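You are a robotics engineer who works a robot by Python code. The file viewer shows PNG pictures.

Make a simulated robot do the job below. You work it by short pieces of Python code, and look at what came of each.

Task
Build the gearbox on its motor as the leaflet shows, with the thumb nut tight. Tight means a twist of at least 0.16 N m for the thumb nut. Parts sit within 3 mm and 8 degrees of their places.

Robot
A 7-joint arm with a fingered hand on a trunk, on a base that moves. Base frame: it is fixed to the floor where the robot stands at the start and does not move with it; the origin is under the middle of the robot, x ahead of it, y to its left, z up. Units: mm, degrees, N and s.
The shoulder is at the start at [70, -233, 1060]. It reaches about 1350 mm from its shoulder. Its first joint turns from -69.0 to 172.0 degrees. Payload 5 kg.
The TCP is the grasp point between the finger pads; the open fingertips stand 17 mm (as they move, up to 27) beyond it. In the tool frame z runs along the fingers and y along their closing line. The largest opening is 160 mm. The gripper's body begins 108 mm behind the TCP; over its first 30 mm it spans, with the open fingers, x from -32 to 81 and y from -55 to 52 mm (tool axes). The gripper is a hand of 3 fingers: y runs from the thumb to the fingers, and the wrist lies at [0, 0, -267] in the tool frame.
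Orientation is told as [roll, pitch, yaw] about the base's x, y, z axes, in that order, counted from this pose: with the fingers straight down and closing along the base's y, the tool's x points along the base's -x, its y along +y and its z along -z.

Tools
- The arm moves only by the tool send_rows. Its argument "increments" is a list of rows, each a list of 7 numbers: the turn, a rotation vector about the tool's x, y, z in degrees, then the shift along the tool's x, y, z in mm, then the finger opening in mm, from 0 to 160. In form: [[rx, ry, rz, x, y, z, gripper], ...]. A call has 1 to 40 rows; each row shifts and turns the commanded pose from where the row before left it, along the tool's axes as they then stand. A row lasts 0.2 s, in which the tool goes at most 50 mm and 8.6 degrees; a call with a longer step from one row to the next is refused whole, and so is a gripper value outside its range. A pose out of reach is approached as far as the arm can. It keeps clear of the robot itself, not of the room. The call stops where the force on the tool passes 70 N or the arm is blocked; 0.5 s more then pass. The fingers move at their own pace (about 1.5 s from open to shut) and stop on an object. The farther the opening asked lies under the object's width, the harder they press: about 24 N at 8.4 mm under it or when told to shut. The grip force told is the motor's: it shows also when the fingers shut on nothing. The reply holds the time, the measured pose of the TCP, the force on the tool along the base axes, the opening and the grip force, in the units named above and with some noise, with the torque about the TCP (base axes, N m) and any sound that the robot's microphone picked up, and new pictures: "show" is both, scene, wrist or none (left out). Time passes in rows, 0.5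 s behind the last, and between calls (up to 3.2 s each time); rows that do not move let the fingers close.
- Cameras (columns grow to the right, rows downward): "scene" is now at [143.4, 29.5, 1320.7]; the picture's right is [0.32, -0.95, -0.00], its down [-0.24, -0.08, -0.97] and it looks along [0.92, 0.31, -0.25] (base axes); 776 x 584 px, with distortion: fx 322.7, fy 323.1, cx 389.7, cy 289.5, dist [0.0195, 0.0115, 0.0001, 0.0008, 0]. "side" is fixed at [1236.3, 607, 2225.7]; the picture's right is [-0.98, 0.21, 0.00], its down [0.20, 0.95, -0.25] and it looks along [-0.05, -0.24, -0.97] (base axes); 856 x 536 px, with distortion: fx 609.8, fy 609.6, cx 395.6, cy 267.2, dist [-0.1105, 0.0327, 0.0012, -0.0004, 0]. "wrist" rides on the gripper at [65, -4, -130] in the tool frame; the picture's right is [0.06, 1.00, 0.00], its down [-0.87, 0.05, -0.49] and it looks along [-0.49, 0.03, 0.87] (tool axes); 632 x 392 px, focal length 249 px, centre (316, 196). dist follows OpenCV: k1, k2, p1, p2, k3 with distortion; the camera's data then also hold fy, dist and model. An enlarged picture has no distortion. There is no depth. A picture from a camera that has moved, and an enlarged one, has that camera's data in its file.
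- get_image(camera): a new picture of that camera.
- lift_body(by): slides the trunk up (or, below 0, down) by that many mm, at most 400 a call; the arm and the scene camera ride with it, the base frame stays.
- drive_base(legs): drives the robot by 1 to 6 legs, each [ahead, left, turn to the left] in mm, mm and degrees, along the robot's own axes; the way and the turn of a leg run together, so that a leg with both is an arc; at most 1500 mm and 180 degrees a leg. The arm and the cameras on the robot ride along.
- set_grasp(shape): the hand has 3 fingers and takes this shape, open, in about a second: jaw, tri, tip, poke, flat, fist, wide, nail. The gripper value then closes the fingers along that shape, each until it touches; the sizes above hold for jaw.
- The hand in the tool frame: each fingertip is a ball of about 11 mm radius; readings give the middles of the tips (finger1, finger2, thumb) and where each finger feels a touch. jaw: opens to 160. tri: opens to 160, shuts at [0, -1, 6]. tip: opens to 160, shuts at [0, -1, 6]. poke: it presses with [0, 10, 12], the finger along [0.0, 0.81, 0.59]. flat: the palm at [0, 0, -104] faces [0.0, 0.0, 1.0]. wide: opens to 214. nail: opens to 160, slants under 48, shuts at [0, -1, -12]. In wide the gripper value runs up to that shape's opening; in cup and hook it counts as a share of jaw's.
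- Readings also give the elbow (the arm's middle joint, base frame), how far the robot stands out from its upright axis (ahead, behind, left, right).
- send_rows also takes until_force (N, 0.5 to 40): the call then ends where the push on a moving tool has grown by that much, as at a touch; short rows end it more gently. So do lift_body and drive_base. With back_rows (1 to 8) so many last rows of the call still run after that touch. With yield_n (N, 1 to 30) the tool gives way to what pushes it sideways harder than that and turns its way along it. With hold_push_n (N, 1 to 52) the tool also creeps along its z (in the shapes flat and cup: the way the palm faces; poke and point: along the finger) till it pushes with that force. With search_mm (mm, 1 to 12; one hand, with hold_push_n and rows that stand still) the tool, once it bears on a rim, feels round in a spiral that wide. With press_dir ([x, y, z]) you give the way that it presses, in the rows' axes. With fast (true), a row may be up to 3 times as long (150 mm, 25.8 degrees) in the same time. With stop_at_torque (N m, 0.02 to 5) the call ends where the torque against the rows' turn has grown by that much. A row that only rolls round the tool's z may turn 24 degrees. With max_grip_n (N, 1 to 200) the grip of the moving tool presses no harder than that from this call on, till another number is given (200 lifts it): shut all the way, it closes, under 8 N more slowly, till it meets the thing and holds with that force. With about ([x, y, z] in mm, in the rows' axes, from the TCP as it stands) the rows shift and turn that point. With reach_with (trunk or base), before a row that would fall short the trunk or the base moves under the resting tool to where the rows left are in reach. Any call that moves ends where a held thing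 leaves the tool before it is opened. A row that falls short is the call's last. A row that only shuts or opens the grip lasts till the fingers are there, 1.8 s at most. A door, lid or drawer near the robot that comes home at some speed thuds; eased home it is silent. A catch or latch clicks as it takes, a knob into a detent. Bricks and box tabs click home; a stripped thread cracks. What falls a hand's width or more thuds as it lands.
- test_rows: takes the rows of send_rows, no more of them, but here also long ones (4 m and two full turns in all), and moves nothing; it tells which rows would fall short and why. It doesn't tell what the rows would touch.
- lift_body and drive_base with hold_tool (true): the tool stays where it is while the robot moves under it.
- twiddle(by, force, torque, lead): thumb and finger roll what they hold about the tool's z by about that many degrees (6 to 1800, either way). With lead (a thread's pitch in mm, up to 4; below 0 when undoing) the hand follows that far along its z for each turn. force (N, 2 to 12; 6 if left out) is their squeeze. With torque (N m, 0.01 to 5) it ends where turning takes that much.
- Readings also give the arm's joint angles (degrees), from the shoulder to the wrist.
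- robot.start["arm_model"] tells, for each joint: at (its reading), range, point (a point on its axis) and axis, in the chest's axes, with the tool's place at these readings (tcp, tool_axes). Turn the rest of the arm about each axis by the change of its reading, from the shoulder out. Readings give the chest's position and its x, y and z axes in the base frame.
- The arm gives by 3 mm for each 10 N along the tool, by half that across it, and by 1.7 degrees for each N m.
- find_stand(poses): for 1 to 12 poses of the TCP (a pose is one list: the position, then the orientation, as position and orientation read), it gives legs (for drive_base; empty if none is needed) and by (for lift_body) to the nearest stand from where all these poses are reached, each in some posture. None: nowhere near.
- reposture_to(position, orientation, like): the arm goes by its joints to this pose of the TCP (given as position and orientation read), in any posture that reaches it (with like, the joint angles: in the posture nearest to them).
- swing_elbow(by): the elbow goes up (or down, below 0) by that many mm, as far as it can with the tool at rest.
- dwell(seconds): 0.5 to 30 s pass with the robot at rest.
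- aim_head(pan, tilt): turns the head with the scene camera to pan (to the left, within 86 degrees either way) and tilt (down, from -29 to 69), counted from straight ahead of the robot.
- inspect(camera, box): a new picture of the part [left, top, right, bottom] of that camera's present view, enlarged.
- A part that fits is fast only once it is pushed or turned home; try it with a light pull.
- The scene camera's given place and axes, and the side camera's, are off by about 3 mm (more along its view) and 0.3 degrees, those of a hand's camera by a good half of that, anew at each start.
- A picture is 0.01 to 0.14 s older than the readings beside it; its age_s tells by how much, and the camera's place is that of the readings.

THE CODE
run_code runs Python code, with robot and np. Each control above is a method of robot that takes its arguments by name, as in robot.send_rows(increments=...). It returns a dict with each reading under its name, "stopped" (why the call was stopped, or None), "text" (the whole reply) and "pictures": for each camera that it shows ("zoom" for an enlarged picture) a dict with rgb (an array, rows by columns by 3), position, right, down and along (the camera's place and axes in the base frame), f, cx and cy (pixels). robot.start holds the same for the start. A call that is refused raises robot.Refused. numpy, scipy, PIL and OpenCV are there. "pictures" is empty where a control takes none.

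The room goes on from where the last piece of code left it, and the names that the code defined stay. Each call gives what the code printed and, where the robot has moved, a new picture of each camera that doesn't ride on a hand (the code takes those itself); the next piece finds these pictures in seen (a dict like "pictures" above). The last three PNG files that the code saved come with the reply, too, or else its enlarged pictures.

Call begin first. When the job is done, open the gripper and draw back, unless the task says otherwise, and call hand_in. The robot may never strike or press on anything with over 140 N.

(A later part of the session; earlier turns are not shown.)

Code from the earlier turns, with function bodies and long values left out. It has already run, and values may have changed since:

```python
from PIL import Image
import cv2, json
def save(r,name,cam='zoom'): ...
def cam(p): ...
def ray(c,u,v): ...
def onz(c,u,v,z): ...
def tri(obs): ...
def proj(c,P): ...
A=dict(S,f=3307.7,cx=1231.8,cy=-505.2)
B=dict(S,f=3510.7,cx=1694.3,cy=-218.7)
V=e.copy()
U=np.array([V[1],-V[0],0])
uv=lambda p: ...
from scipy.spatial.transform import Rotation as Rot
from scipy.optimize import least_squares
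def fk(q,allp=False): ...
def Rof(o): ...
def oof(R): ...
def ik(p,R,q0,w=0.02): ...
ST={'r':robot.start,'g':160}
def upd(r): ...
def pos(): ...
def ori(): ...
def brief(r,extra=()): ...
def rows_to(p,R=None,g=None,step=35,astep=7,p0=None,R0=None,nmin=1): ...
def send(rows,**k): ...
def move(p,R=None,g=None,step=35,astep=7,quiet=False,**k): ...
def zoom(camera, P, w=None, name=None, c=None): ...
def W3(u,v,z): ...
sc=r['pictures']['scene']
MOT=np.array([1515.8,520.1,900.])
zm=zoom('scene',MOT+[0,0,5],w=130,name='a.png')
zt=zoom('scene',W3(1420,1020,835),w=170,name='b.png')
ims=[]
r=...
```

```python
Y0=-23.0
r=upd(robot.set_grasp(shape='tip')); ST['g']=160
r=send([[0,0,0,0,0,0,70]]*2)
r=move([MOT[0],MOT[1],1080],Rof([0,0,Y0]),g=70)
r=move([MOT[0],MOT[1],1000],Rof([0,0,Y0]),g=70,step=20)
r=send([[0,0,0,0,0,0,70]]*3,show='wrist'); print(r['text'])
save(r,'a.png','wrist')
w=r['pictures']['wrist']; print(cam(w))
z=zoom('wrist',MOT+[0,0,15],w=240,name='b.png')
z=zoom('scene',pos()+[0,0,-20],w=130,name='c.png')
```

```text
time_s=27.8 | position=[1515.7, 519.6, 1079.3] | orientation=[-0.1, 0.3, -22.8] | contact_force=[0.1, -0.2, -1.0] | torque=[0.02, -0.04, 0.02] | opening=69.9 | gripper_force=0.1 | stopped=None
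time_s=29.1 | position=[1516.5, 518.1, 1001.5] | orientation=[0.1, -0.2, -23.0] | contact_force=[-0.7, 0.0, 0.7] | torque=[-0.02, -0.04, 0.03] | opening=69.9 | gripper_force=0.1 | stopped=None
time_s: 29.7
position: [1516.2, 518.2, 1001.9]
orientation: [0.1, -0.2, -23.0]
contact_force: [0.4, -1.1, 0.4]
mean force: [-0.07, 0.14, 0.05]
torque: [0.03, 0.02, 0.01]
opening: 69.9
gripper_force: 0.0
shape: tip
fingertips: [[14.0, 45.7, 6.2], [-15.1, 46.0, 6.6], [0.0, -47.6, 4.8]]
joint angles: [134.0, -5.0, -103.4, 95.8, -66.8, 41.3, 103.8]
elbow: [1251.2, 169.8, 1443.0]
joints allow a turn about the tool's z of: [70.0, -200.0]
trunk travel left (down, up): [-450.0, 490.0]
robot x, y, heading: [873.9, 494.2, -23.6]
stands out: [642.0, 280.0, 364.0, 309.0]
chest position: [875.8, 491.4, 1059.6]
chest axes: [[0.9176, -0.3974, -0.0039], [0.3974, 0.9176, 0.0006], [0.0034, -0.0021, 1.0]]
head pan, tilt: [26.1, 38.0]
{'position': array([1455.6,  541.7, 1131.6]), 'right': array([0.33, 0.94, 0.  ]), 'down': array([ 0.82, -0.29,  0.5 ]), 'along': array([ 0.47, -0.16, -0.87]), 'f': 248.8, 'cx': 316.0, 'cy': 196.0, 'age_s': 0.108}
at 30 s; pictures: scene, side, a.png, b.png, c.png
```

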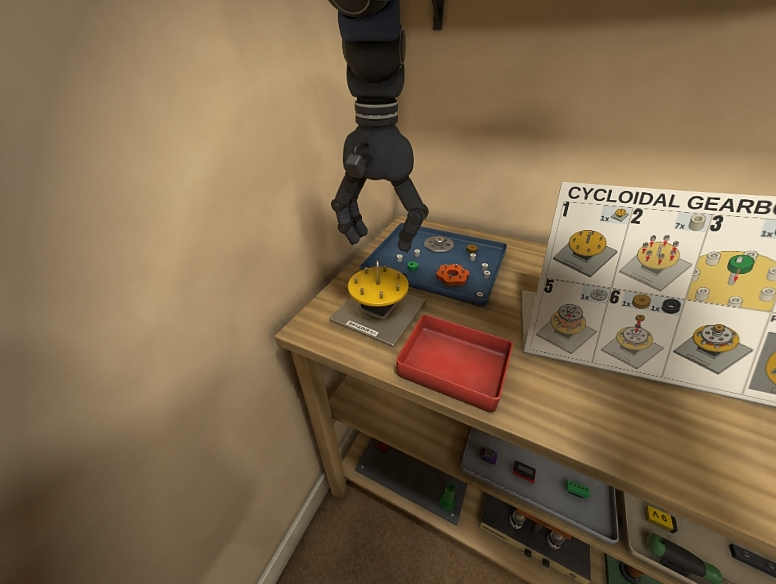

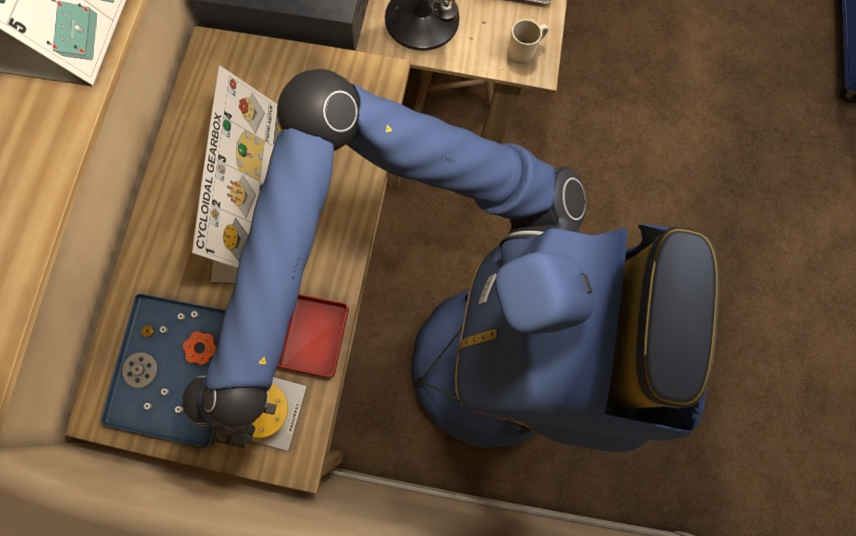

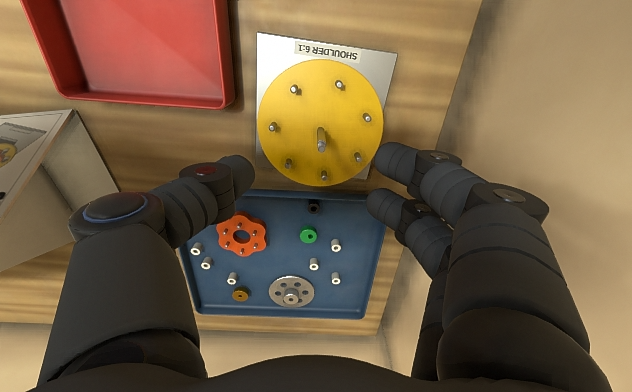

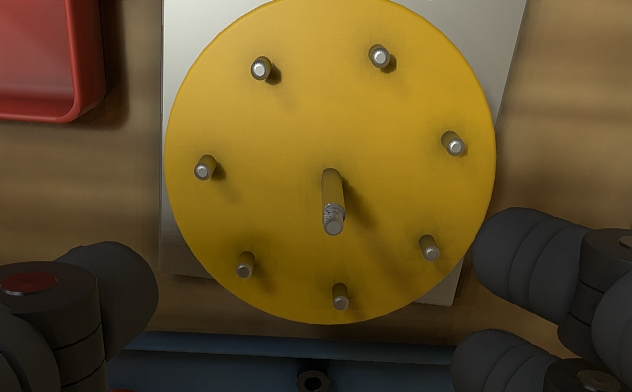

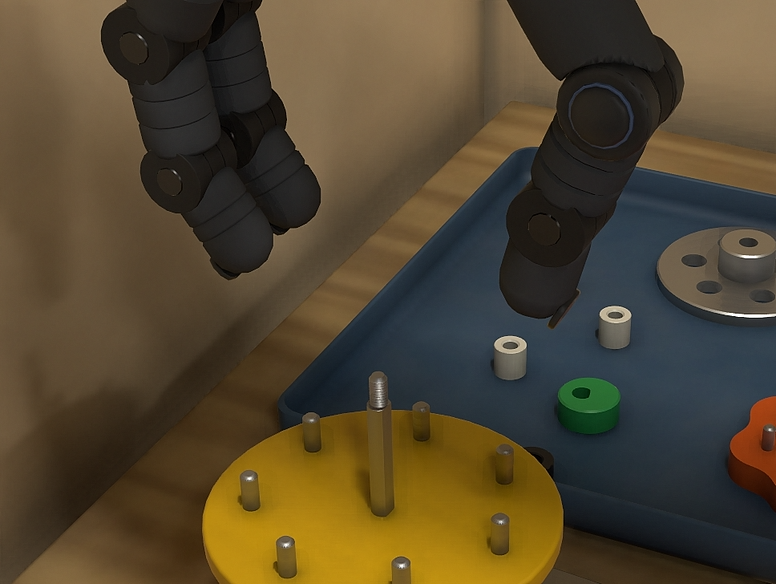

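```python
import pickle,time
for i in range(4):
    r=robot.get_image(camera='wrist'); c=r['pictures']['wrist']; print(r.get('time_s'),r.get('position'),r.get('orientation'),c['position'].tolist(),c['right'].tolist(),c['along'].tolist())
def still(n=3,**k): return send([[0,0,0,0,0,0,ST['g']]]*n,**k)
for i in range(4):
    r=still(2,show='wrist'); c=r['pictures']['wrist']; print(r['time_s'],r['position'],r['orientation'],c['position'].tolist(),c['right'].tolist(),r['fingertips'])
views=[]
def snap(P,w=None,camera='wrist',name=None):
    z=zoom(camera,P,w=w,name=name); z['tcp']=pos();z['R']=ori();z['camera']=camera;return z
for yaw in [Y0,Y0-55,Y0+60,Y0+120,Y0+175]:
    move([MOT[0],MOT[1],985],Rof([0,0,yaw]),g=90,step=20,astep=8)
    r=still(3)
    z=snap(MOT+[0,0,8],w=250); z2=snap(MOT+[0,0,35],w=105)
    views.append((z,z2))
Image.fromarray(np.vstack([np.hstack([v[0]['rgb'] for v in views[:3]]),np.hstack([v[0]['rgb'] for v in views[3:]]+[views[0][0]['rgb']*0])])).save('a.png')
Image.fromarray(np.vstack([np.hstack([v[1]['rgb'] for v in views[:3]]),np.hstack([v[1]['rgb'] for v in views[3:]]+[views[0][0]['rgb']*0])])).save('b.png')
```

```text
None None None [1455.6, 541.7, 1131.6] [0.332, 0.9432, 0.0023] [0.4677, -0.1625, -0.8688]
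None None None [1455.6, 541.7, 1131.6] [0.332, 0.9432, 0.0023] [0.4677, -0.1625, -0.8688]
None None None [1455.6, 541.7, 1131.6] [0.332, 0.9432, 0.0023] [0.4677, -0.1625, -0.8688]
None None None [1455.6, 541.7, 1131.6] [0.332, 0.9432, 0.0023] [0.4677, -0.1625, -0.8688]
30.2 [1516.2, 518.1, 1001.9] [0.1, -0.2, -23.0] [1455.6, 541.7, 1131.6] [0.332, 0.9433, 0.0023] [[14.0, 45.7, 6.2], [-15.1, 46.0, 6.6], [0.0, -47.6, 4.8]]
30.7 [1516.2, 518.2, 1001.9] [0.1, -0.2, -23.0] [1455.6, 541.7, 1131.6] [0.332, 0.9432, 0.0023] [[14.0, 45.7, 6.2], [-15.1, 46.0, 6.6], [0.0, -47.6, 4.8]]
31.2 [1516.2, 518.2, 1001.9] [0.1, -0.2, -23.0] [1455.6, 541.7, 1131.6] [0.332, 0.9433, 0.0023] [[14.0, 45.7, 6.2], [-15.1, 46.0, 6.6], [0.0, -47.6, 4.8]]
31.7 [1516.2, 518.2, 1001.9] [0.1, -0.2, -23.0] [1455.6, 541.7, 1131.6] [0.332, 0.9433, 0.0022] [[14.0, 45.7, 6.2], [-15.1, 46.0, 6.6], [0.0, -47.6, 4.8]]
time_s=32.4 | position=[1516.2, 519.2, 986.2] | orientation=[0.1, -0.2, -23.0] | contact_force=[-0.6, 0.1, 0.5] | torque=[-0.01, 0.01, -0.01] | opening=89.8 | gripper_force=0.0 | stopped=None
time_s=34.9 | position=[1515.2, 522.5, 982.0] | orientation=[-0.4, 0.1, -78.4] | contact_force=[0.2, 0.1, 0.3] | torque=[-0.02, -0.01, -0.01] | opening=90.1 | gripper_force=0.2 | stopped=None
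time_s=39.0 | position=[1515.4, 521.0, 986.1] | orientation=[-0.1, 0.0, 37.4] | contact_force=[0.0, -0.4, 0.6] | torque=[0.02, 0.01, 0.03] | opening=90.1 | gripper_force=0.0 | stopped=None
time_s=42.0 | position=[1517.0, 520.6, 984.4] | orientation=[-0.2, 0.0, 96.7] | contact_force=[-0.2, 0.0, 0.0] | torque=[-0.01, -0.03, 0.02] | opening=90.1 | gripper_force=0.0 | stopped=None
time_s=45.2 | position=[1515.5, 517.9, 984.6] | orientation=[0.1, -0.1, 152.3] | contact_force=[0.9, -1.0, 0.4] | torque=[0.02, 0.02, 0.03] | opening=90.1 | gripper_force=0.2 | stopped=None
at 46 s; pictures: scene, side, a.png, b.png
```

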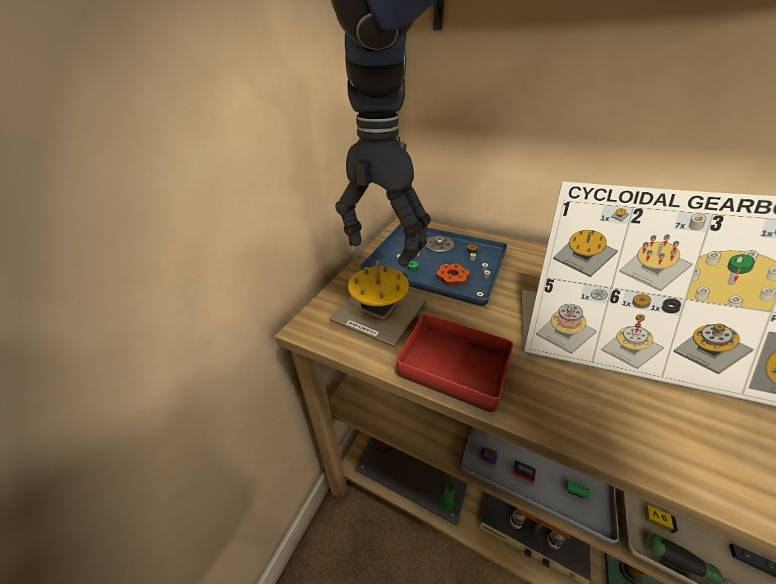

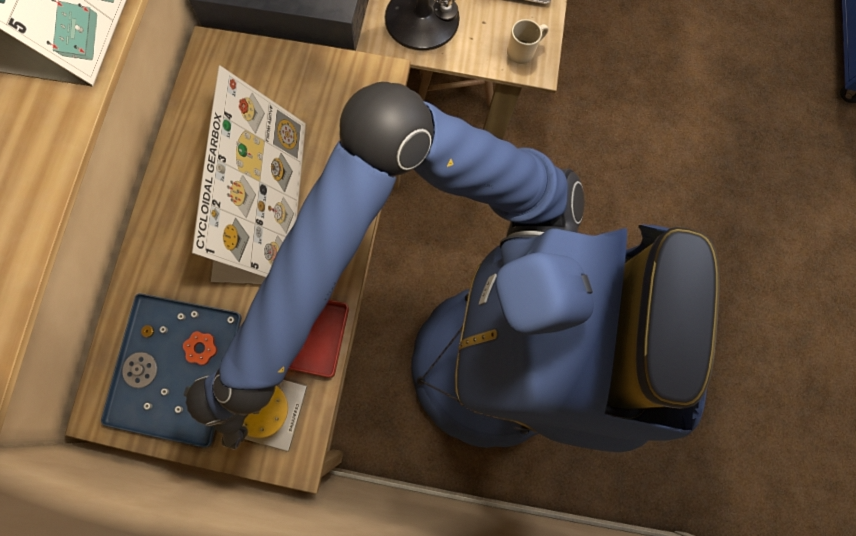

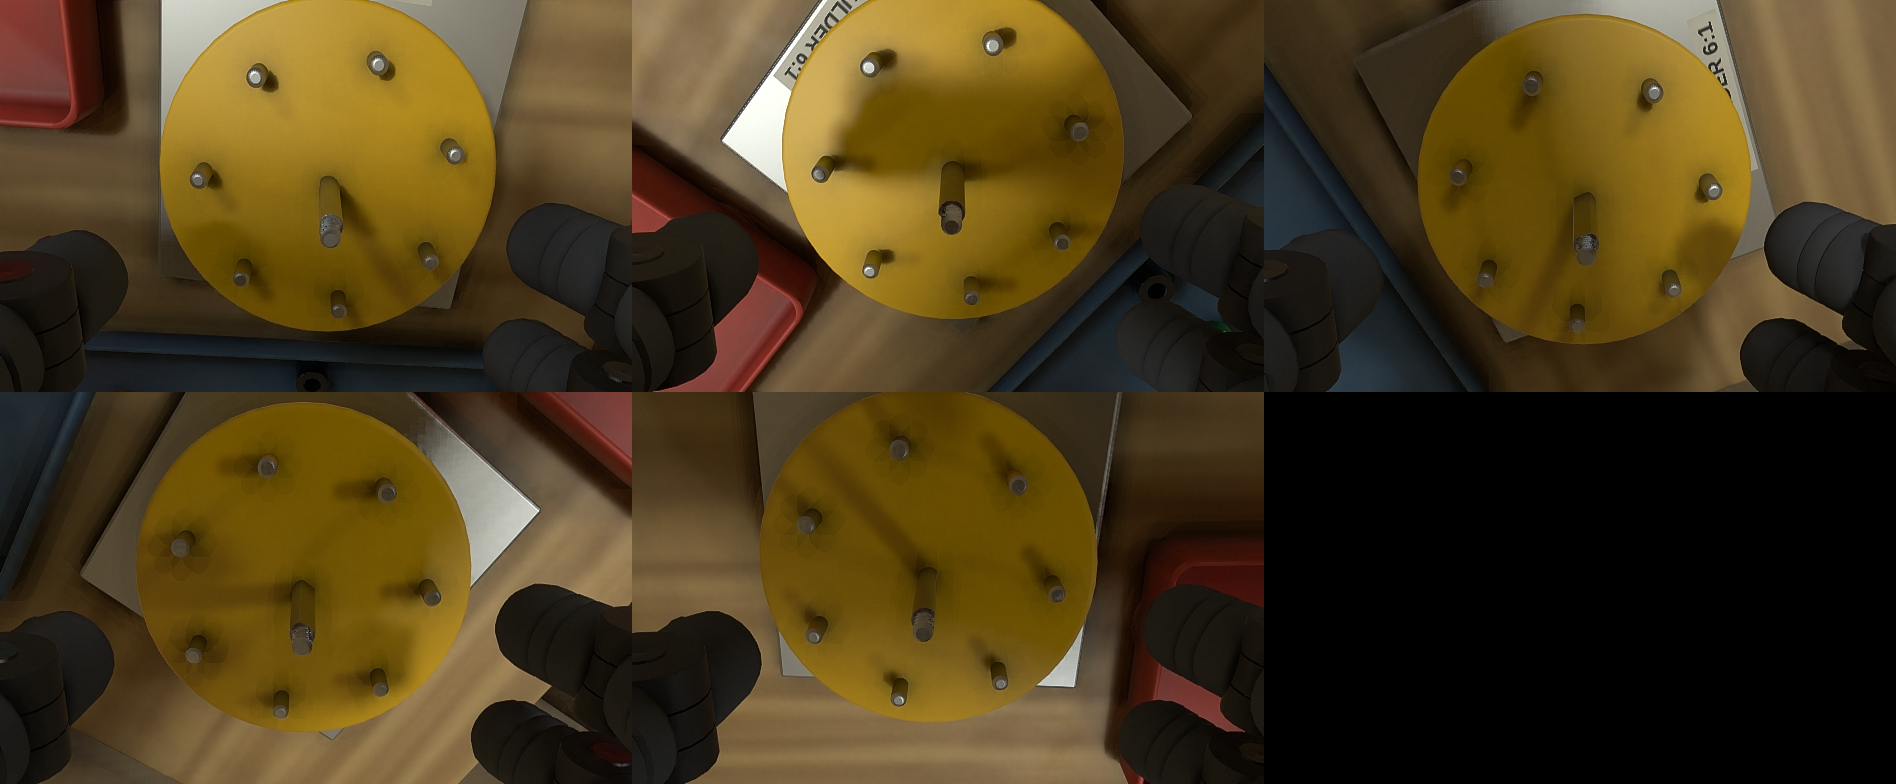

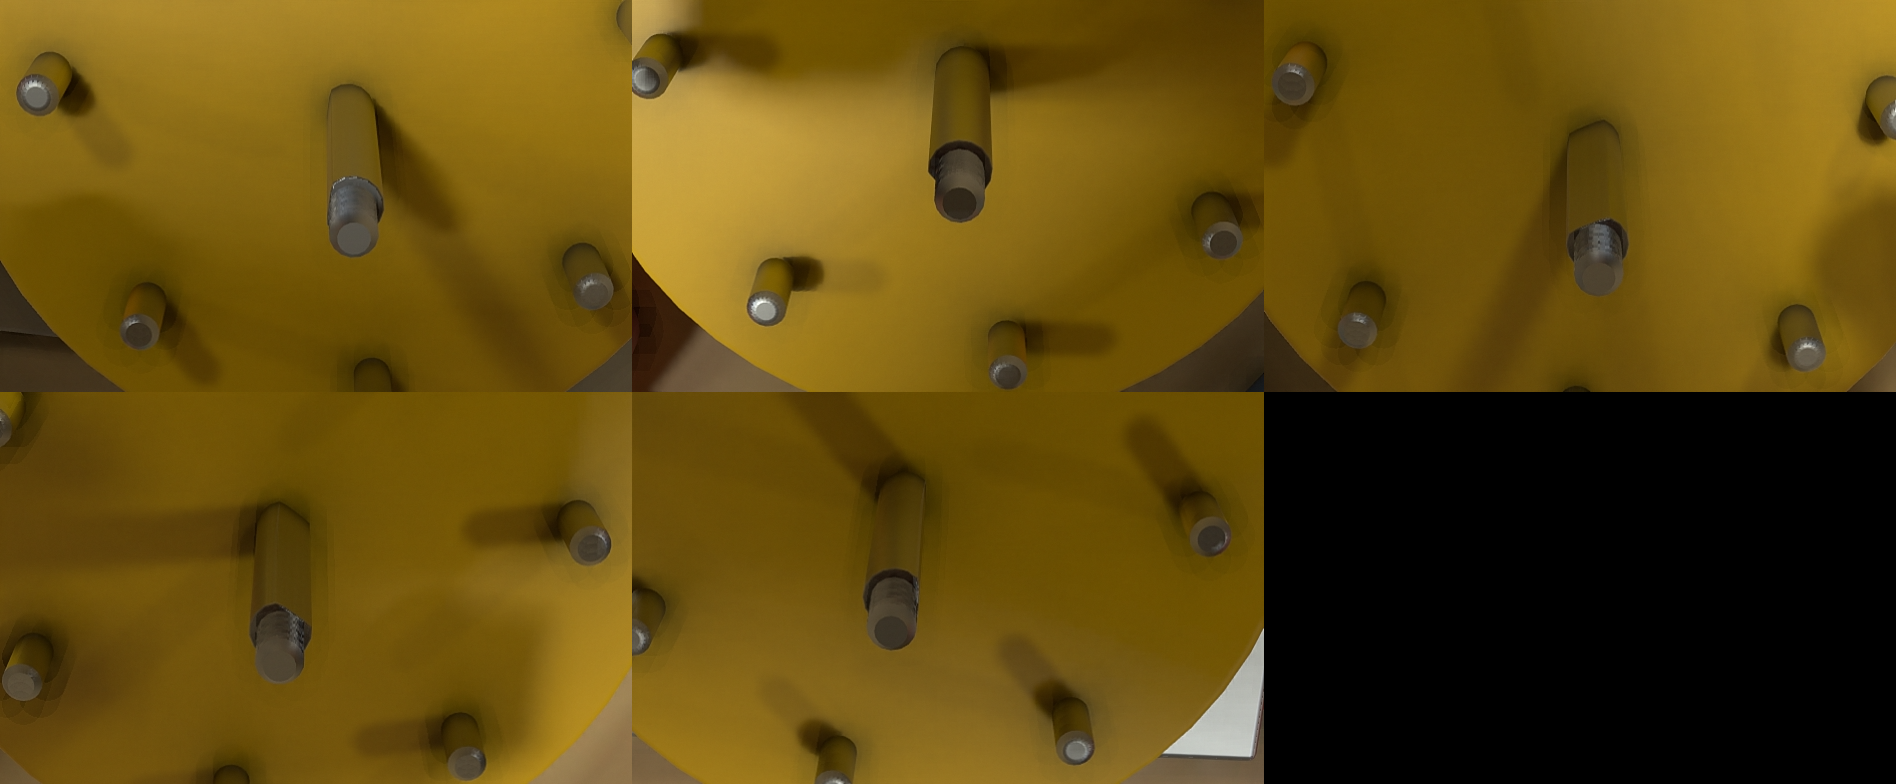

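```python
obs=[[(256,77),(379,64),(455,155),(431,262),(338,311),(240,280),(198,180),(330,240)],
[(868,68),(992,45),(1080,132),(1063,243),(972,297),(870,271),(820,174),(951,227)],
[(1532,86),(1653,93),(1715,191),(1674,290),(1577,325),(1485,281),(1457,177),(1586,257)],
[(267,467),(388,491),(433,598),(381,689),(281,711),(194,656),(180,549),(301,648)],
[(898,450),(1019,487),(1058,595),(1000,683),(899,699),(814,637),(805,525),(922,634)]]
offs=[(0,0),(632,0),(1264,0),(0,392),(632,392)]
obs=[np.array(o,float)-f for o,f in zip(obs,offs)]
def corr(c,d):
    # d: shift (camera axes, mm) and turn (camera axes, deg)
    M=np.array([c['right'],c['down'],c['along']],float).T
    uu,_,vv=np.linalg.svd(M);M=uu@vv
    M2=M@Rot.from_rotvec(np.radians(d[3:6])).as_matrix()
    o=dict(c);o['position']=np.array(c['position'])+M@d[:3];o['right'],o['down'],o['along']=M2.T
    return o
for (z,_),o in zip(views,obs):
    P=np.array([onz(z,*q,914) for q in o[:7]]);c=P.mean(0)
    print(c,np.linalg.norm(P-c,axis=1),np.degrees(np.arctan2(*(P-c).T[1::-1]))%(360/7))
ang0=np.degrees(np.arctan2(*(P-c).T[1::-1]))[0]%(360/7)
def ring(p): 
    a=np.radians(p[3]+np.arange(7)*360/7);return np.c_[p[0]+p[2]*np.cos(a),p[1]+p[2]*np.sin(a),np.full(7,p[4])]
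p0=np.array([1515.8,520.1,45,ang0,914,952,0,0,0,0,0,0])
idx=[[np.argmin(np.linalg.norm(proj(z,ring(p0))-q,axis=1)) for q in o[:7]] for (z,_),o in zip(views,obs)]
def f(p):
    res=[]
    for (z,_),o,ix in zip(views,obs,idx):
        c=corr(z,p[6:]);P=np.vstack([ring(p)[ix],[p[0],p[1],p[5]]]);res.append((proj(c,P)-o).ravel())
    return np.r_[np.concatenate(res),p[6:9]/1.5*.7,p[9:]/.18*.7]
s=least_squares(f,p0);print(s.x);print(s.fun[:-6].reshape(5,8,2).mean(1),s.fun[:-6].std())
print(np.sqrt(np.diag(np.linalg.inv(s.jac.T@s.jac)))*.7)
```

```text
[1515.57  524.51  914.  ] [42.78 43.04 42.7  42.94 42.75 43.31 42.78] [37.13 37.39 37.66 37.68 37.21 37.69 37.52]
[1515.65  526.6   914.  ] [42.87 42.77 43.05 43.28 42.49 42.86 42.78] [38.13 37.93 37.26 37.53 37.69 37.38 37.37]
[1517.52  523.74  914.  ] [42.66 42.77 43.25 42.77 42.72 43.02 43.07] [37.31 37.8  37.63 37.64 37.37 37.79 37.7 ]
[1519.49  523.41  914.  ] [42.82 43.23 42.78 42.65 42.42 42.91 42.69] [37.63 37.87 37.36 37.63 37.6  38.   38.24]
[1520.13  525.27  914.  ] [42.9  42.59 43.   42.54 42.39 42.71 43.07] [37.9  36.97 37.3  37.45 37.63 37.8  37.47]
[1517.76  525.41   44.63   37.83  906.86  947.9     1.4    -0.49   -1.47   -0.09    0.04   -0.23]
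[[ 0.17  0.17]
 [ 1.26 -0.14]
 [-1.17 -1.71]
 [ 0.18  0.75]
 [-0.44  0.94]] 1.072743520825381
[0.04 0.08 0.7  0.18 3.74 3.11 0.4  1.22 1.37 0.14 0.12 0.16]
at 46 s; pictures: none, as the robot has not moved
```

```python
def armpts(r=None):
    r=r or ST['r'];q=np.array(r['joint angles']);p,R,ps=fk(q,True)
    Cc=np.array(r['chest axes']).T;return np.array([uv(Cc@x+r['chest position']) for x in ps[3:]])
print(ST['r']['text'])
move([MOT[0],MOT[1],1000],Rof([0,0,Y0]),g=90,step=20,astep=8)
print(ST['r']['joint angles'],armpts())
tv=[]
for (u,v,z_) in [(1270,1075,1000),(1340,1060,960),(1400,1080,930),(1470,1040,930),(1450,950,930),(1360,930,930)]:
    r=move(W3(u,v,z_),Rof([0,0,Y0]),g=90,step=20); r=still(2)
    print(r['joint angles'],armpts().round(0).tolist())
    if u<1300:
        vm=snap(MOT+[0,0,8],w=250)
    tv.append(snap(W3(u-10,v,835),w=300))
Image.fromarray(np.vstack([np.hstack([v['rgb'] for v in tv[:3]]),np.hstack([v['rgb'] for v in tv[3:]])])).save('a.png')
Image.fromarray(vm['rgb']).save('b.png')
```

```text
time_s: 46.3
position: [1515.2, 518.1, 984.7]
orientation: [0.1, -0.1, 152.3]
contact_force: [-0.1, 0.8, -0.3]
mean force: [-0.04, -0.1, 0.27]
torque: [-0.03, 0.01, 0.02]
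opening: 90.1
gripper_force: 0.1
shape: tip
fingertips: [[15.1, 54.3, 6.0], [-15.1, 54.6, 6.9], [-0.2, -56.8, 4.9]]
joint angles: [149.2, -10.5, -122.9, 100.0, -32.4, 49.6, -56.2]
elbow: [1170.9, 254.5, 1519.6]
joints allow a turn about the tool's z of: [240.0, -50.0]
trunk travel left (down, up): [-450.0, 490.0]
robot x, y, heading: [873.9, 494.2, -23.6]
stands out: [671.0, 280.0, 372.0, 314.0]
chest position: [875.3, 493.1, 1058.8]
chest axes: [[0.9176, -0.3974, -0.0035], [0.3974, 0.9176, 0.0004], [0.003, -0.0017, 1.0]]
head pan, tilt: [26.1, 38.0]
time_s=51.2 | position=[1515.3, 520.7, 998.7] | orientation=[0.2, 0.1, -23.5] | contact_force=[0.9, 0.6, -0.1] | torque=[0.02, 0.0, -0.02] | opening=90.1 | gripper_force=0.1 | stopped=None
[132.9, -4.9, -102.2, 95.6, -68.5, 40.6, 103.7] [[1090.43  645.64 1432.35]
 [1125.22 1059.82 1339.64]
 [1185.2  1074.25 1268.43]
 [1185.5  1074.28 1213.42]]
time_s=52.6 | position=[1593.1, 492.0, 1001.4] | orientation=[-0.5, 0.2, -22.7] | contact_force=[-0.1, -0.5, 0.6] | torque=[0.03, 0.02, -0.02] | opening=90.1 | gripper_force=0.0 | stopped=None
[132.4, -7.8, -108.6, 84.9, -69.2, 43.8, 93.1] [[1095.0, 673.0, 1423.0], [1203.0, 1076.0, 1338.0], [1268.0, 1079.0, 1270.0], [1268.0, 1079.0, 1215.0]]
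time_s=55.1 | position=[1647.1, 451.0, 959.0] | orientation=[-0.1, -0.3, -22.8] | contact_force=[-0.8, 0.0, -0.7] | torque=[0.0, -0.01, -0.03] | opening=90.1 | gripper_force=0.0 | stopped=None
[128.8, -8.4, -113.9, 79.8, -67.4, 42.4, 88.0] [[1118.0, 675.0, 1393.0], [1268.0, 1062.0, 1298.0], [1332.0, 1060.0, 1229.0], [1333.0, 1060.0, 1174.0]]
time_s=57.6 | position=[1710.7, 444.0, 930.8] | orientation=[0.3, 0.2, -22.7] | contact_force=[0.3, 0.1, 0.2] | torque=[0.0, -0.02, 0.03] | opening=90.1 | gripper_force=0.0 | stopped=None
[125.3, -13.4, -119.4, 68.4, -66.6, 45.4, 81.8] [[1130.0, 721.0, 1356.0], [1329.0, 1087.0, 1266.0], [1396.0, 1078.0, 1200.0], [1396.0, 1078.0, 1145.0]]
time_s=59.5 | position=[1758.8, 378.9, 930.3] | orientation=[0.0, 0.3, -23.3] | contact_force=[-0.2, 0.5, 0.3] | torque=[0.0, 0.02, -0.02] | opening=90.1 | gripper_force=0.1 | stopped=None
[124.2, -14.7, -127.3, 59.8, -65.8, 51.0, 74.3] [[1135.0, 731.0, 1339.0], [1394.0, 1059.0, 1259.0], [1465.0, 1039.0, 1200.0], [1465.0, 1039.0, 1145.0]]
time_s=61.5 | position=[1704.9, 304.2, 929.1] | orientation=[0.0, 0.1, -23.3] | contact_force=[0.5, 0.1, 0.8] | torque=[-0.01, -0.01, 0.0] | opening=90.1 | gripper_force=0.1 | stopped=None
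[126.1, -3.9, -124.3, 73.9, -64.7, 44.2, 76.7] [[1142.0, 629.0, 1371.0], [1382.0, 965.0, 1268.0], [1446.0, 949.0, 1200.0], [1446.0, 949.0, 1145.0]]
time_s=63.4 | position=[1620.0, 323.7, 929.4] | orientation=[0.3, -0.3, -22.9] | contact_force=[-0.1, 0.0, 0.4] | torque=[-0.01, 0.01, -0.02] | opening=90.1 | gripper_force=0.1 | stopped=None
[128.1, 2.9, -117.7, 90.1, -64.4, 37.5, 85.9] [[1131.0, 564.0, 1393.0], [1299.0, 936.0, 1273.0], [1357.0, 933.0, 1199.0], [1358.0, 933.0, 1144.0]]
at 64 s; pictures: scene, side, a.png, b.png
```

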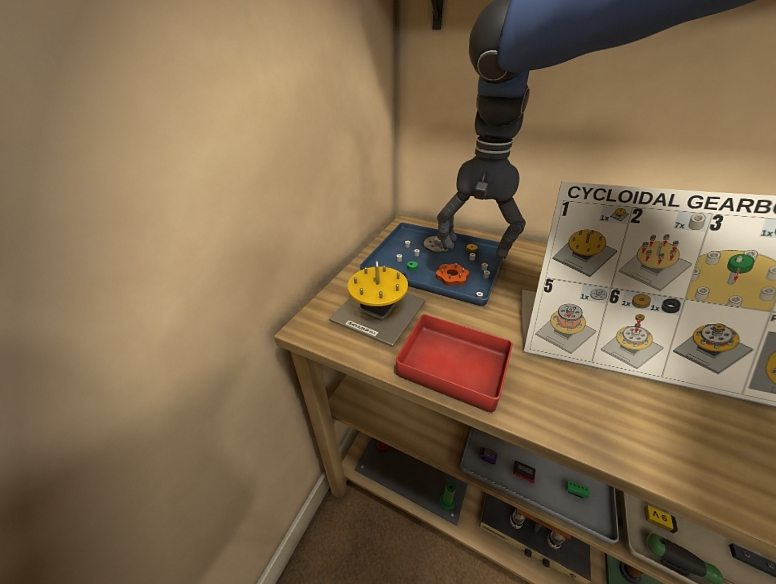

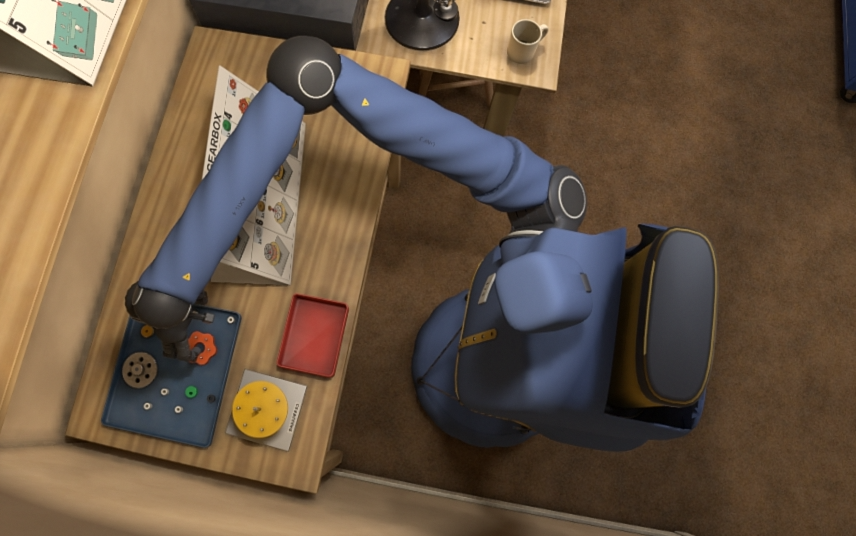

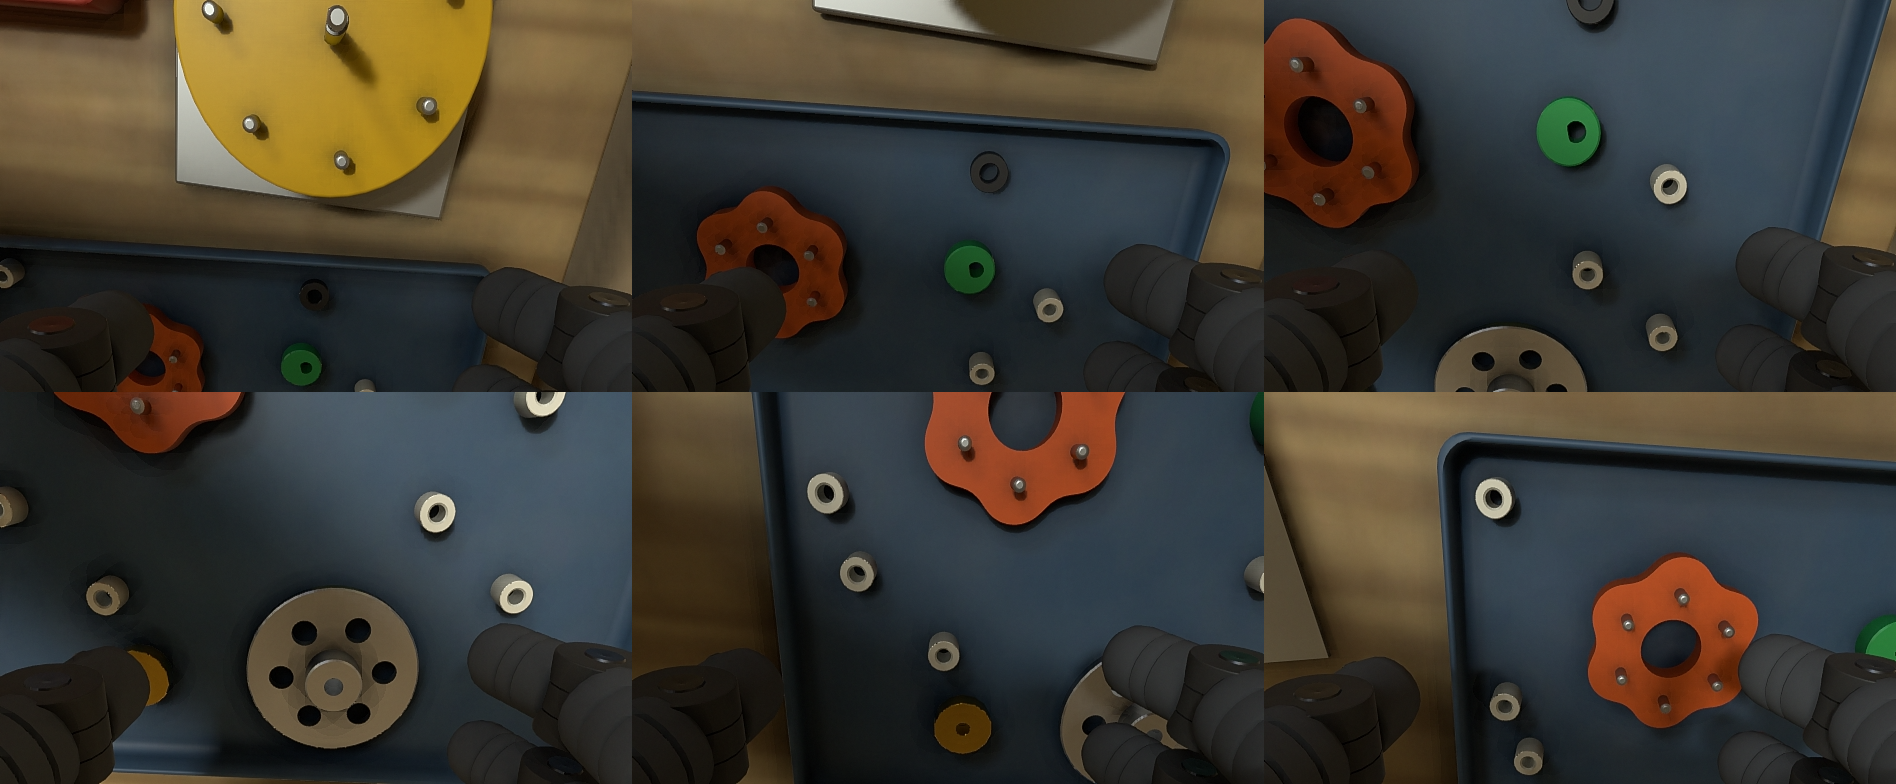

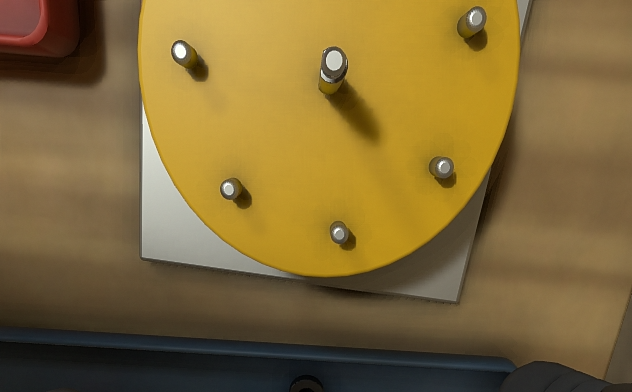

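```python
def sub(d,o): return {k:(v[0]-o[0],v[1]-o[1]) for k,v in d.items()}
O=[]
for (z,_),o,ix in zip(views,obs,idx):
    d={f'p{i}':q for i,q in zip(ix,o[:7])};d['shaft']=o[7];O.append((z,'w',d))
p1=s.x.copy()
def pinmatch(z,qs,zt_=910):
    P=ring([1517,523,44,37.7,zt_]);return {f'p{np.argmin(np.linalg.norm(proj(z,P)-q,axis=1))}':q for q in qs}
O.append((vm,'w',dict(pinmatch(vm,[(180,50),(229,188),(339,234),(444,167),(476,17)]),shaft=(335,60))))
O.append((tv[0],'w',dict(cam=(301,369),spacer=(314,297))))
O.append((tv[1],'w',sub(dict(spacer=(989,172),cam=(969,270),R1=(1049,309),R2=(981,372),d0=(763,227),d1=(810,256),d5=(720,249),d2=(811,302)),(632,0))))
O.append((tv[2],'w',sub(dict(cam=(1568,132),R1=(1669,186),R2=(1587,274),R3=(1662,337),d0=(1295,64),d1=(1360,105),d2=(1368,172),d3=(1319,200)),(1264,0))))
O.append((tv[3],'w',sub(dict(R2=(437,513),R3=(516,596),R4=(104,598),hub=(333,687),d3=(137,406)),(0,392))))
O.append((tv[4],'w',sub(dict(R6=(826,493),R5=(857,574),R4=(943,655),nut=(963,729),d4=(964,442),d3=(1018,484),d2=(1082,451)),(632,392))))
O.append((tv[5],'w',sub(dict(R7=(1493,498),R6=(1505,706),R5=(1528,761),d0=(1682,597),d1=(1728,631),d2=(1717,685),d3=(1664,707),d4=(1620,679),d5=(1627,624)),(1264,392))))
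O.append((zm,'h',dict(pinmatch(zm,[(246,270),(282,336),(398,356),(496,313),(500,244),(417,202),(307,213)]),shaft=(374,171),R1=(507,143),R2=(611,112),R3=(556,61),cam=(585,191),hub=(744,40))))
O.append((zt,'h',dict(R1=(206,273),R2=(286,250),R3=(244,211),R4=(540,268),R5=(594,313),R6=(604,348),R7=(572,446),nut=(537,232),hub=(388,194),cam=(266,310),d0=(437,359),d1=(404,337),d2=(418,312),d3=(465,311),d4=(498,332),d5=(484,357))))
O.append((A,'s',dict(pinmatch(A,[(416,179),(514,160),(587,225),(579,327),(496,387),(400,362),(366,269)]),shaft=(456,270),cam=(105,181),R1=(31,281),spacer=(215,217))))
O.append((B,'s',dict(R4=(332,146),R5=(440,68),R6=(520,55),R7=(736,88),nut=(234,155),hub=(172,382),R2=(337,513),d0=(604,262),d1=(559,310),d2=(497,297),d3=(483,238),d4=(528,190),d5=(589,203))))
names=sorted({k for _,_,d in O for k in d if k[0]!='p' and k!='shaft'})
X0=np.array([tri([(z,*d[n]) for z,_,d in O if n in d])[0] for n in names])
nw=sum(t=='w' for _,t,_ in O)
def unpack(p):
    F={n:p[24+3*i:27+3*i] for i,n in enumerate(names)}
    for i,q in enumerate(ring(p)):F[f'p{i}']=q
    F['shaft']=np.array([p[0],p[1],p[5]]);return F
def f(p):
    F=unpack(p);res=[];pv=p[24+3*len(names):].reshape(-1,6);j=0
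    for z,t,d in O:
        dd={'w':p[6:12],'h':p[12:18],'s':p[18:24]}[t]
        if t=='w': dd=dd+pv[j];j+=1
        res.append((proj(corr(z,dd),np.array([F[k] for k in d]))-np.array(list(d.values()))).ravel()/.7)
    rz=np.array([F[f'R{i}'][2] for i in range(1,8)])
    return np.r_[np.concatenate(res),p[6:9]/1.5,p[9:12]/.18,p[12:15]/3,p[15:18]/.3,p[18:21]/5,p[21:24]/.3,(pv/[.5,.5,.5,.08,.08,.08]).ravel(),(rz-rz.mean())/.2]
s2=least_squares(f,np.r_[p1[:6],np.zeros(18),X0.ravel(),np.zeros(6*nw)],loss='soft_l1',f_scale=2)
F=unpack(s2.x);print(s2.x[:6]);print(s2.x[6:24].reshape(3,6));print(s2.fun.std())
sg=np.sqrt(np.diag(np.linalg.inv(s2.jac.T@s2.jac)));print(sg[:24])
print(s2.x[24+3*len(names):].reshape(-1,6))
for k in F: print(k,F[k],uv(F[k]))
DW,DH,DS=s2.x[6:24].reshape(3,6)
```

```text
[1517.46  525.38   44.05   37.81  908.64  949.08]
[[ 0.88 -0.19 -0.36 -0.15  0.22 -0.19]
 [-1.87 -0.7   0.83 -0.17 -0.05  0.24]
 [-2.52  2.46  1.26 -0.12  0.06 -0.05]]
0.6575057987525728
[0.25 0.25 0.11 0.11 1.49 1.45 0.41 0.76 1.19 0.1  0.1  0.1  1.09 1.59 1.4  0.09 0.09 0.09 2.86 3.05 2.81 0.13 0.13 0.1 ]
[[-0.21 -0.34  0.06  0.03  0.01 -0.02]
 [ 0.04 -0.35  0.09  0.01 -0.03  0.01]
 [-0.26 -0.63 -0.2   0.08 -0.03  0.01]
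 [ 0.2   0.01  0.06 -0.02 -0.02  0.04]
 [-0.13  0.2   0.06 -0.03 -0.03 -0.03]
 [ 0.28  0.49  0.04 -0.05  0.12 -0.02]
 [ 0.25 -0.18  0.06  0.03  0.04  0.  ]
 [ 0.05 -0.04  0.26 -0.01  0.01  0.03]
 [-0.29  1.43  0.13 -0.1  -0.01 -0.05]
 [-0.01 -0.17 -0.09  0.02 -0.01 -0.02]
 [-0.56 -0.01 -0.21  0.01 -0.05 -0.02]
 [ 0.84  0.08 -0.33 -0.01  0.06  0.03]]
R1 [1712.28  486.52  836.86] [1384.49 1118.83  836.86]
R2 [1738.86  441.09  836.81] [1426.75 1087.46  836.81]
R3 [1782.44  465.36  836.88] [1457.33 1126.87  836.88]
R4 [1724.58  298.45  836.77] [1469.53  950.64  836.77]
R5 [1679.02  276.45  836.85] [1436.24  912.54  836.85]
R6 [1647.09  277.62  836.8 ] [1406.41  901.11  836.8 ]
R7 [1564.43  308.29  836.84] [1318.34  896.91  836.84]
cam [1678.29  453.06  835.58] [1366.33 1074.73  835.58]
d0 [1622.83  367.52  844.52] [1348.85  974.29  844.52]
d1 [1642.75  382.44  844.16] [1361.32  995.83  844.16]
d2 [1665.41  372.71  844.67] [1385.99  995.77  844.67]
d3 [1668.3   348.06  844.09] [1398.31  974.22  844.09]
d4 [1648.55  333.3   844.47] [1385.93  952.9   844.47]
d5 [1625.73  343.17  844.67] [1361.06  953.03  844.67]
hub [1793.72  379.11  843.35] [1501.52 1051.95  843.35]
nut [1762.99  294.31  837.26] [1506.49  961.9   837.26]
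spacer [1635.18  476.69  836.87] [1317.42 1079.57  836.87]
p0 [1552.26  552.39  908.64] [1211.45 1116.7   908.64]
p1 [1518.04  569.43  908.64] [1173.3  1118.96  908.64]
p2 [1483.39  553.3   908.64] [1147.74 1090.54  908.64]
p3 [1474.39  516.15  908.64] [1154.02 1052.83  908.64]
p4 [1497.82  485.95  908.64] [1187.42 1034.24  908.64]
p5 [1536.04  485.45  908.64] [1222.78 1048.76  908.64]
p6 [1560.27  515.01  908.64] [1233.48 1085.46  908.64]
shaft [1517.46  525.38  949.08] [1190.03 1078.21  949.08]
at 64 s; pictures: none, as the robot has not moved
```

```python
from PIL import ImageDraw
def cc(z):
    t=z.get('camera','wrist');return corr(z,{'wrist':DW,'scene':DH,'side':DS}[t])
zm['camera']='scene';zt['camera']='scene'
def ortho(z,C_,size=40,ppm=12,grid=5,circles=(),gain=1.0,ax=None,label=None,raw=False):
    # view from above: picture up = +U (away from the robot), picture left = +V
    c=cc(z);n=int(size*ppm);t=(np.arange(n)-n/2+.5)/ppm
    ex,ey=(-V,-U) if ax is None else ax
    P=np.asarray(C_,float)+t[None,:,None]*ex+t[:,None,None]*ey
    m=proj(c,P.reshape(-1,3)).reshape(n,n,2).astype(np.float32)
    im=cv2.remap(z['rgb'],m[...,0],m[...,1],cv2.INTER_CUBIC)
    if raw: return im
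    im=(255*np.clip(im/255.*gain,0,1)**0.8).astype(np.uint8)
    if grid:
        for k in np.arange(-(size//2//grid)*grid,size/2,grid):
            for l in np.arange(-(size//2//grid)*grid,size/2,grid):
                cv2.drawMarker(im,(int(n/2+k*ppm),int(n/2+l*ppm)),(0,255,255) if (k or l) else (255,0,0),cv2.MARKER_CROSS,5 if (k or l) else 11,1)
    for (dx,dy,r_) in circles: cv2.circle(im,(int((n/2+dx*ppm)*16),int((n/2+dy*ppm)*16)),int(r_*ppm*16),(255,0,255),1,cv2.LINE_AA,4)
    if label: cv2.putText(im,label,(5,18),0,.6,(255,255,255),1,cv2.LINE_AA)
    return im
def sheet(ims,name,cols=3):
    h=max(i.shape[0] for i in ims);w=max(i.shape[1] for i in ims)
    rows=int(np.ceil(len(ims)/cols));out=np.zeros((rows*h,min(cols,len(ims))*w,3),np.uint8)
    for k,i in enumerate(ims): out[k//cols*h:k//cols*h+i.shape[0],k%cols*w:k%cols*w+i.shape[1]]=i
    Image.fromarray(out).save(name)
sheet([ortho(tv[2],F['R1']),ortho(tv[2],F['cam']),ortho(tv[1],F['spacer'],gain=1.8),ortho(tv[4],F['nut']),ortho(tv[5],F['R7'],size=60,ppm=8,gain=1.5),ortho(tv[1],F['spacer'],size=60,ppm=8,gain=1.5)],'a.png')
# side elevations from the head camera
def elev(z,C_,size=40,ppm=12,**k):
    d=np.asarray(C_)-cc(z)['position'];d[2]=0;d/=np.linalg.norm(d);return ortho(z,C_,size,ppm,ax=(np.array([d[1],-d[0],0]),np.array([0,0,-1.])),**k)
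sheet([elev(zm,F['R1']),elev(zm,F['cam']),elev(zm,F['p3']),elev(zm,F['shaft']-[0,0,25],size=80,ppm=6),elev(zt,F['nut']),elev(zt,F['hub'])],'b.png')
```

```text
at 64 s; pictures: a.png, b.png
```

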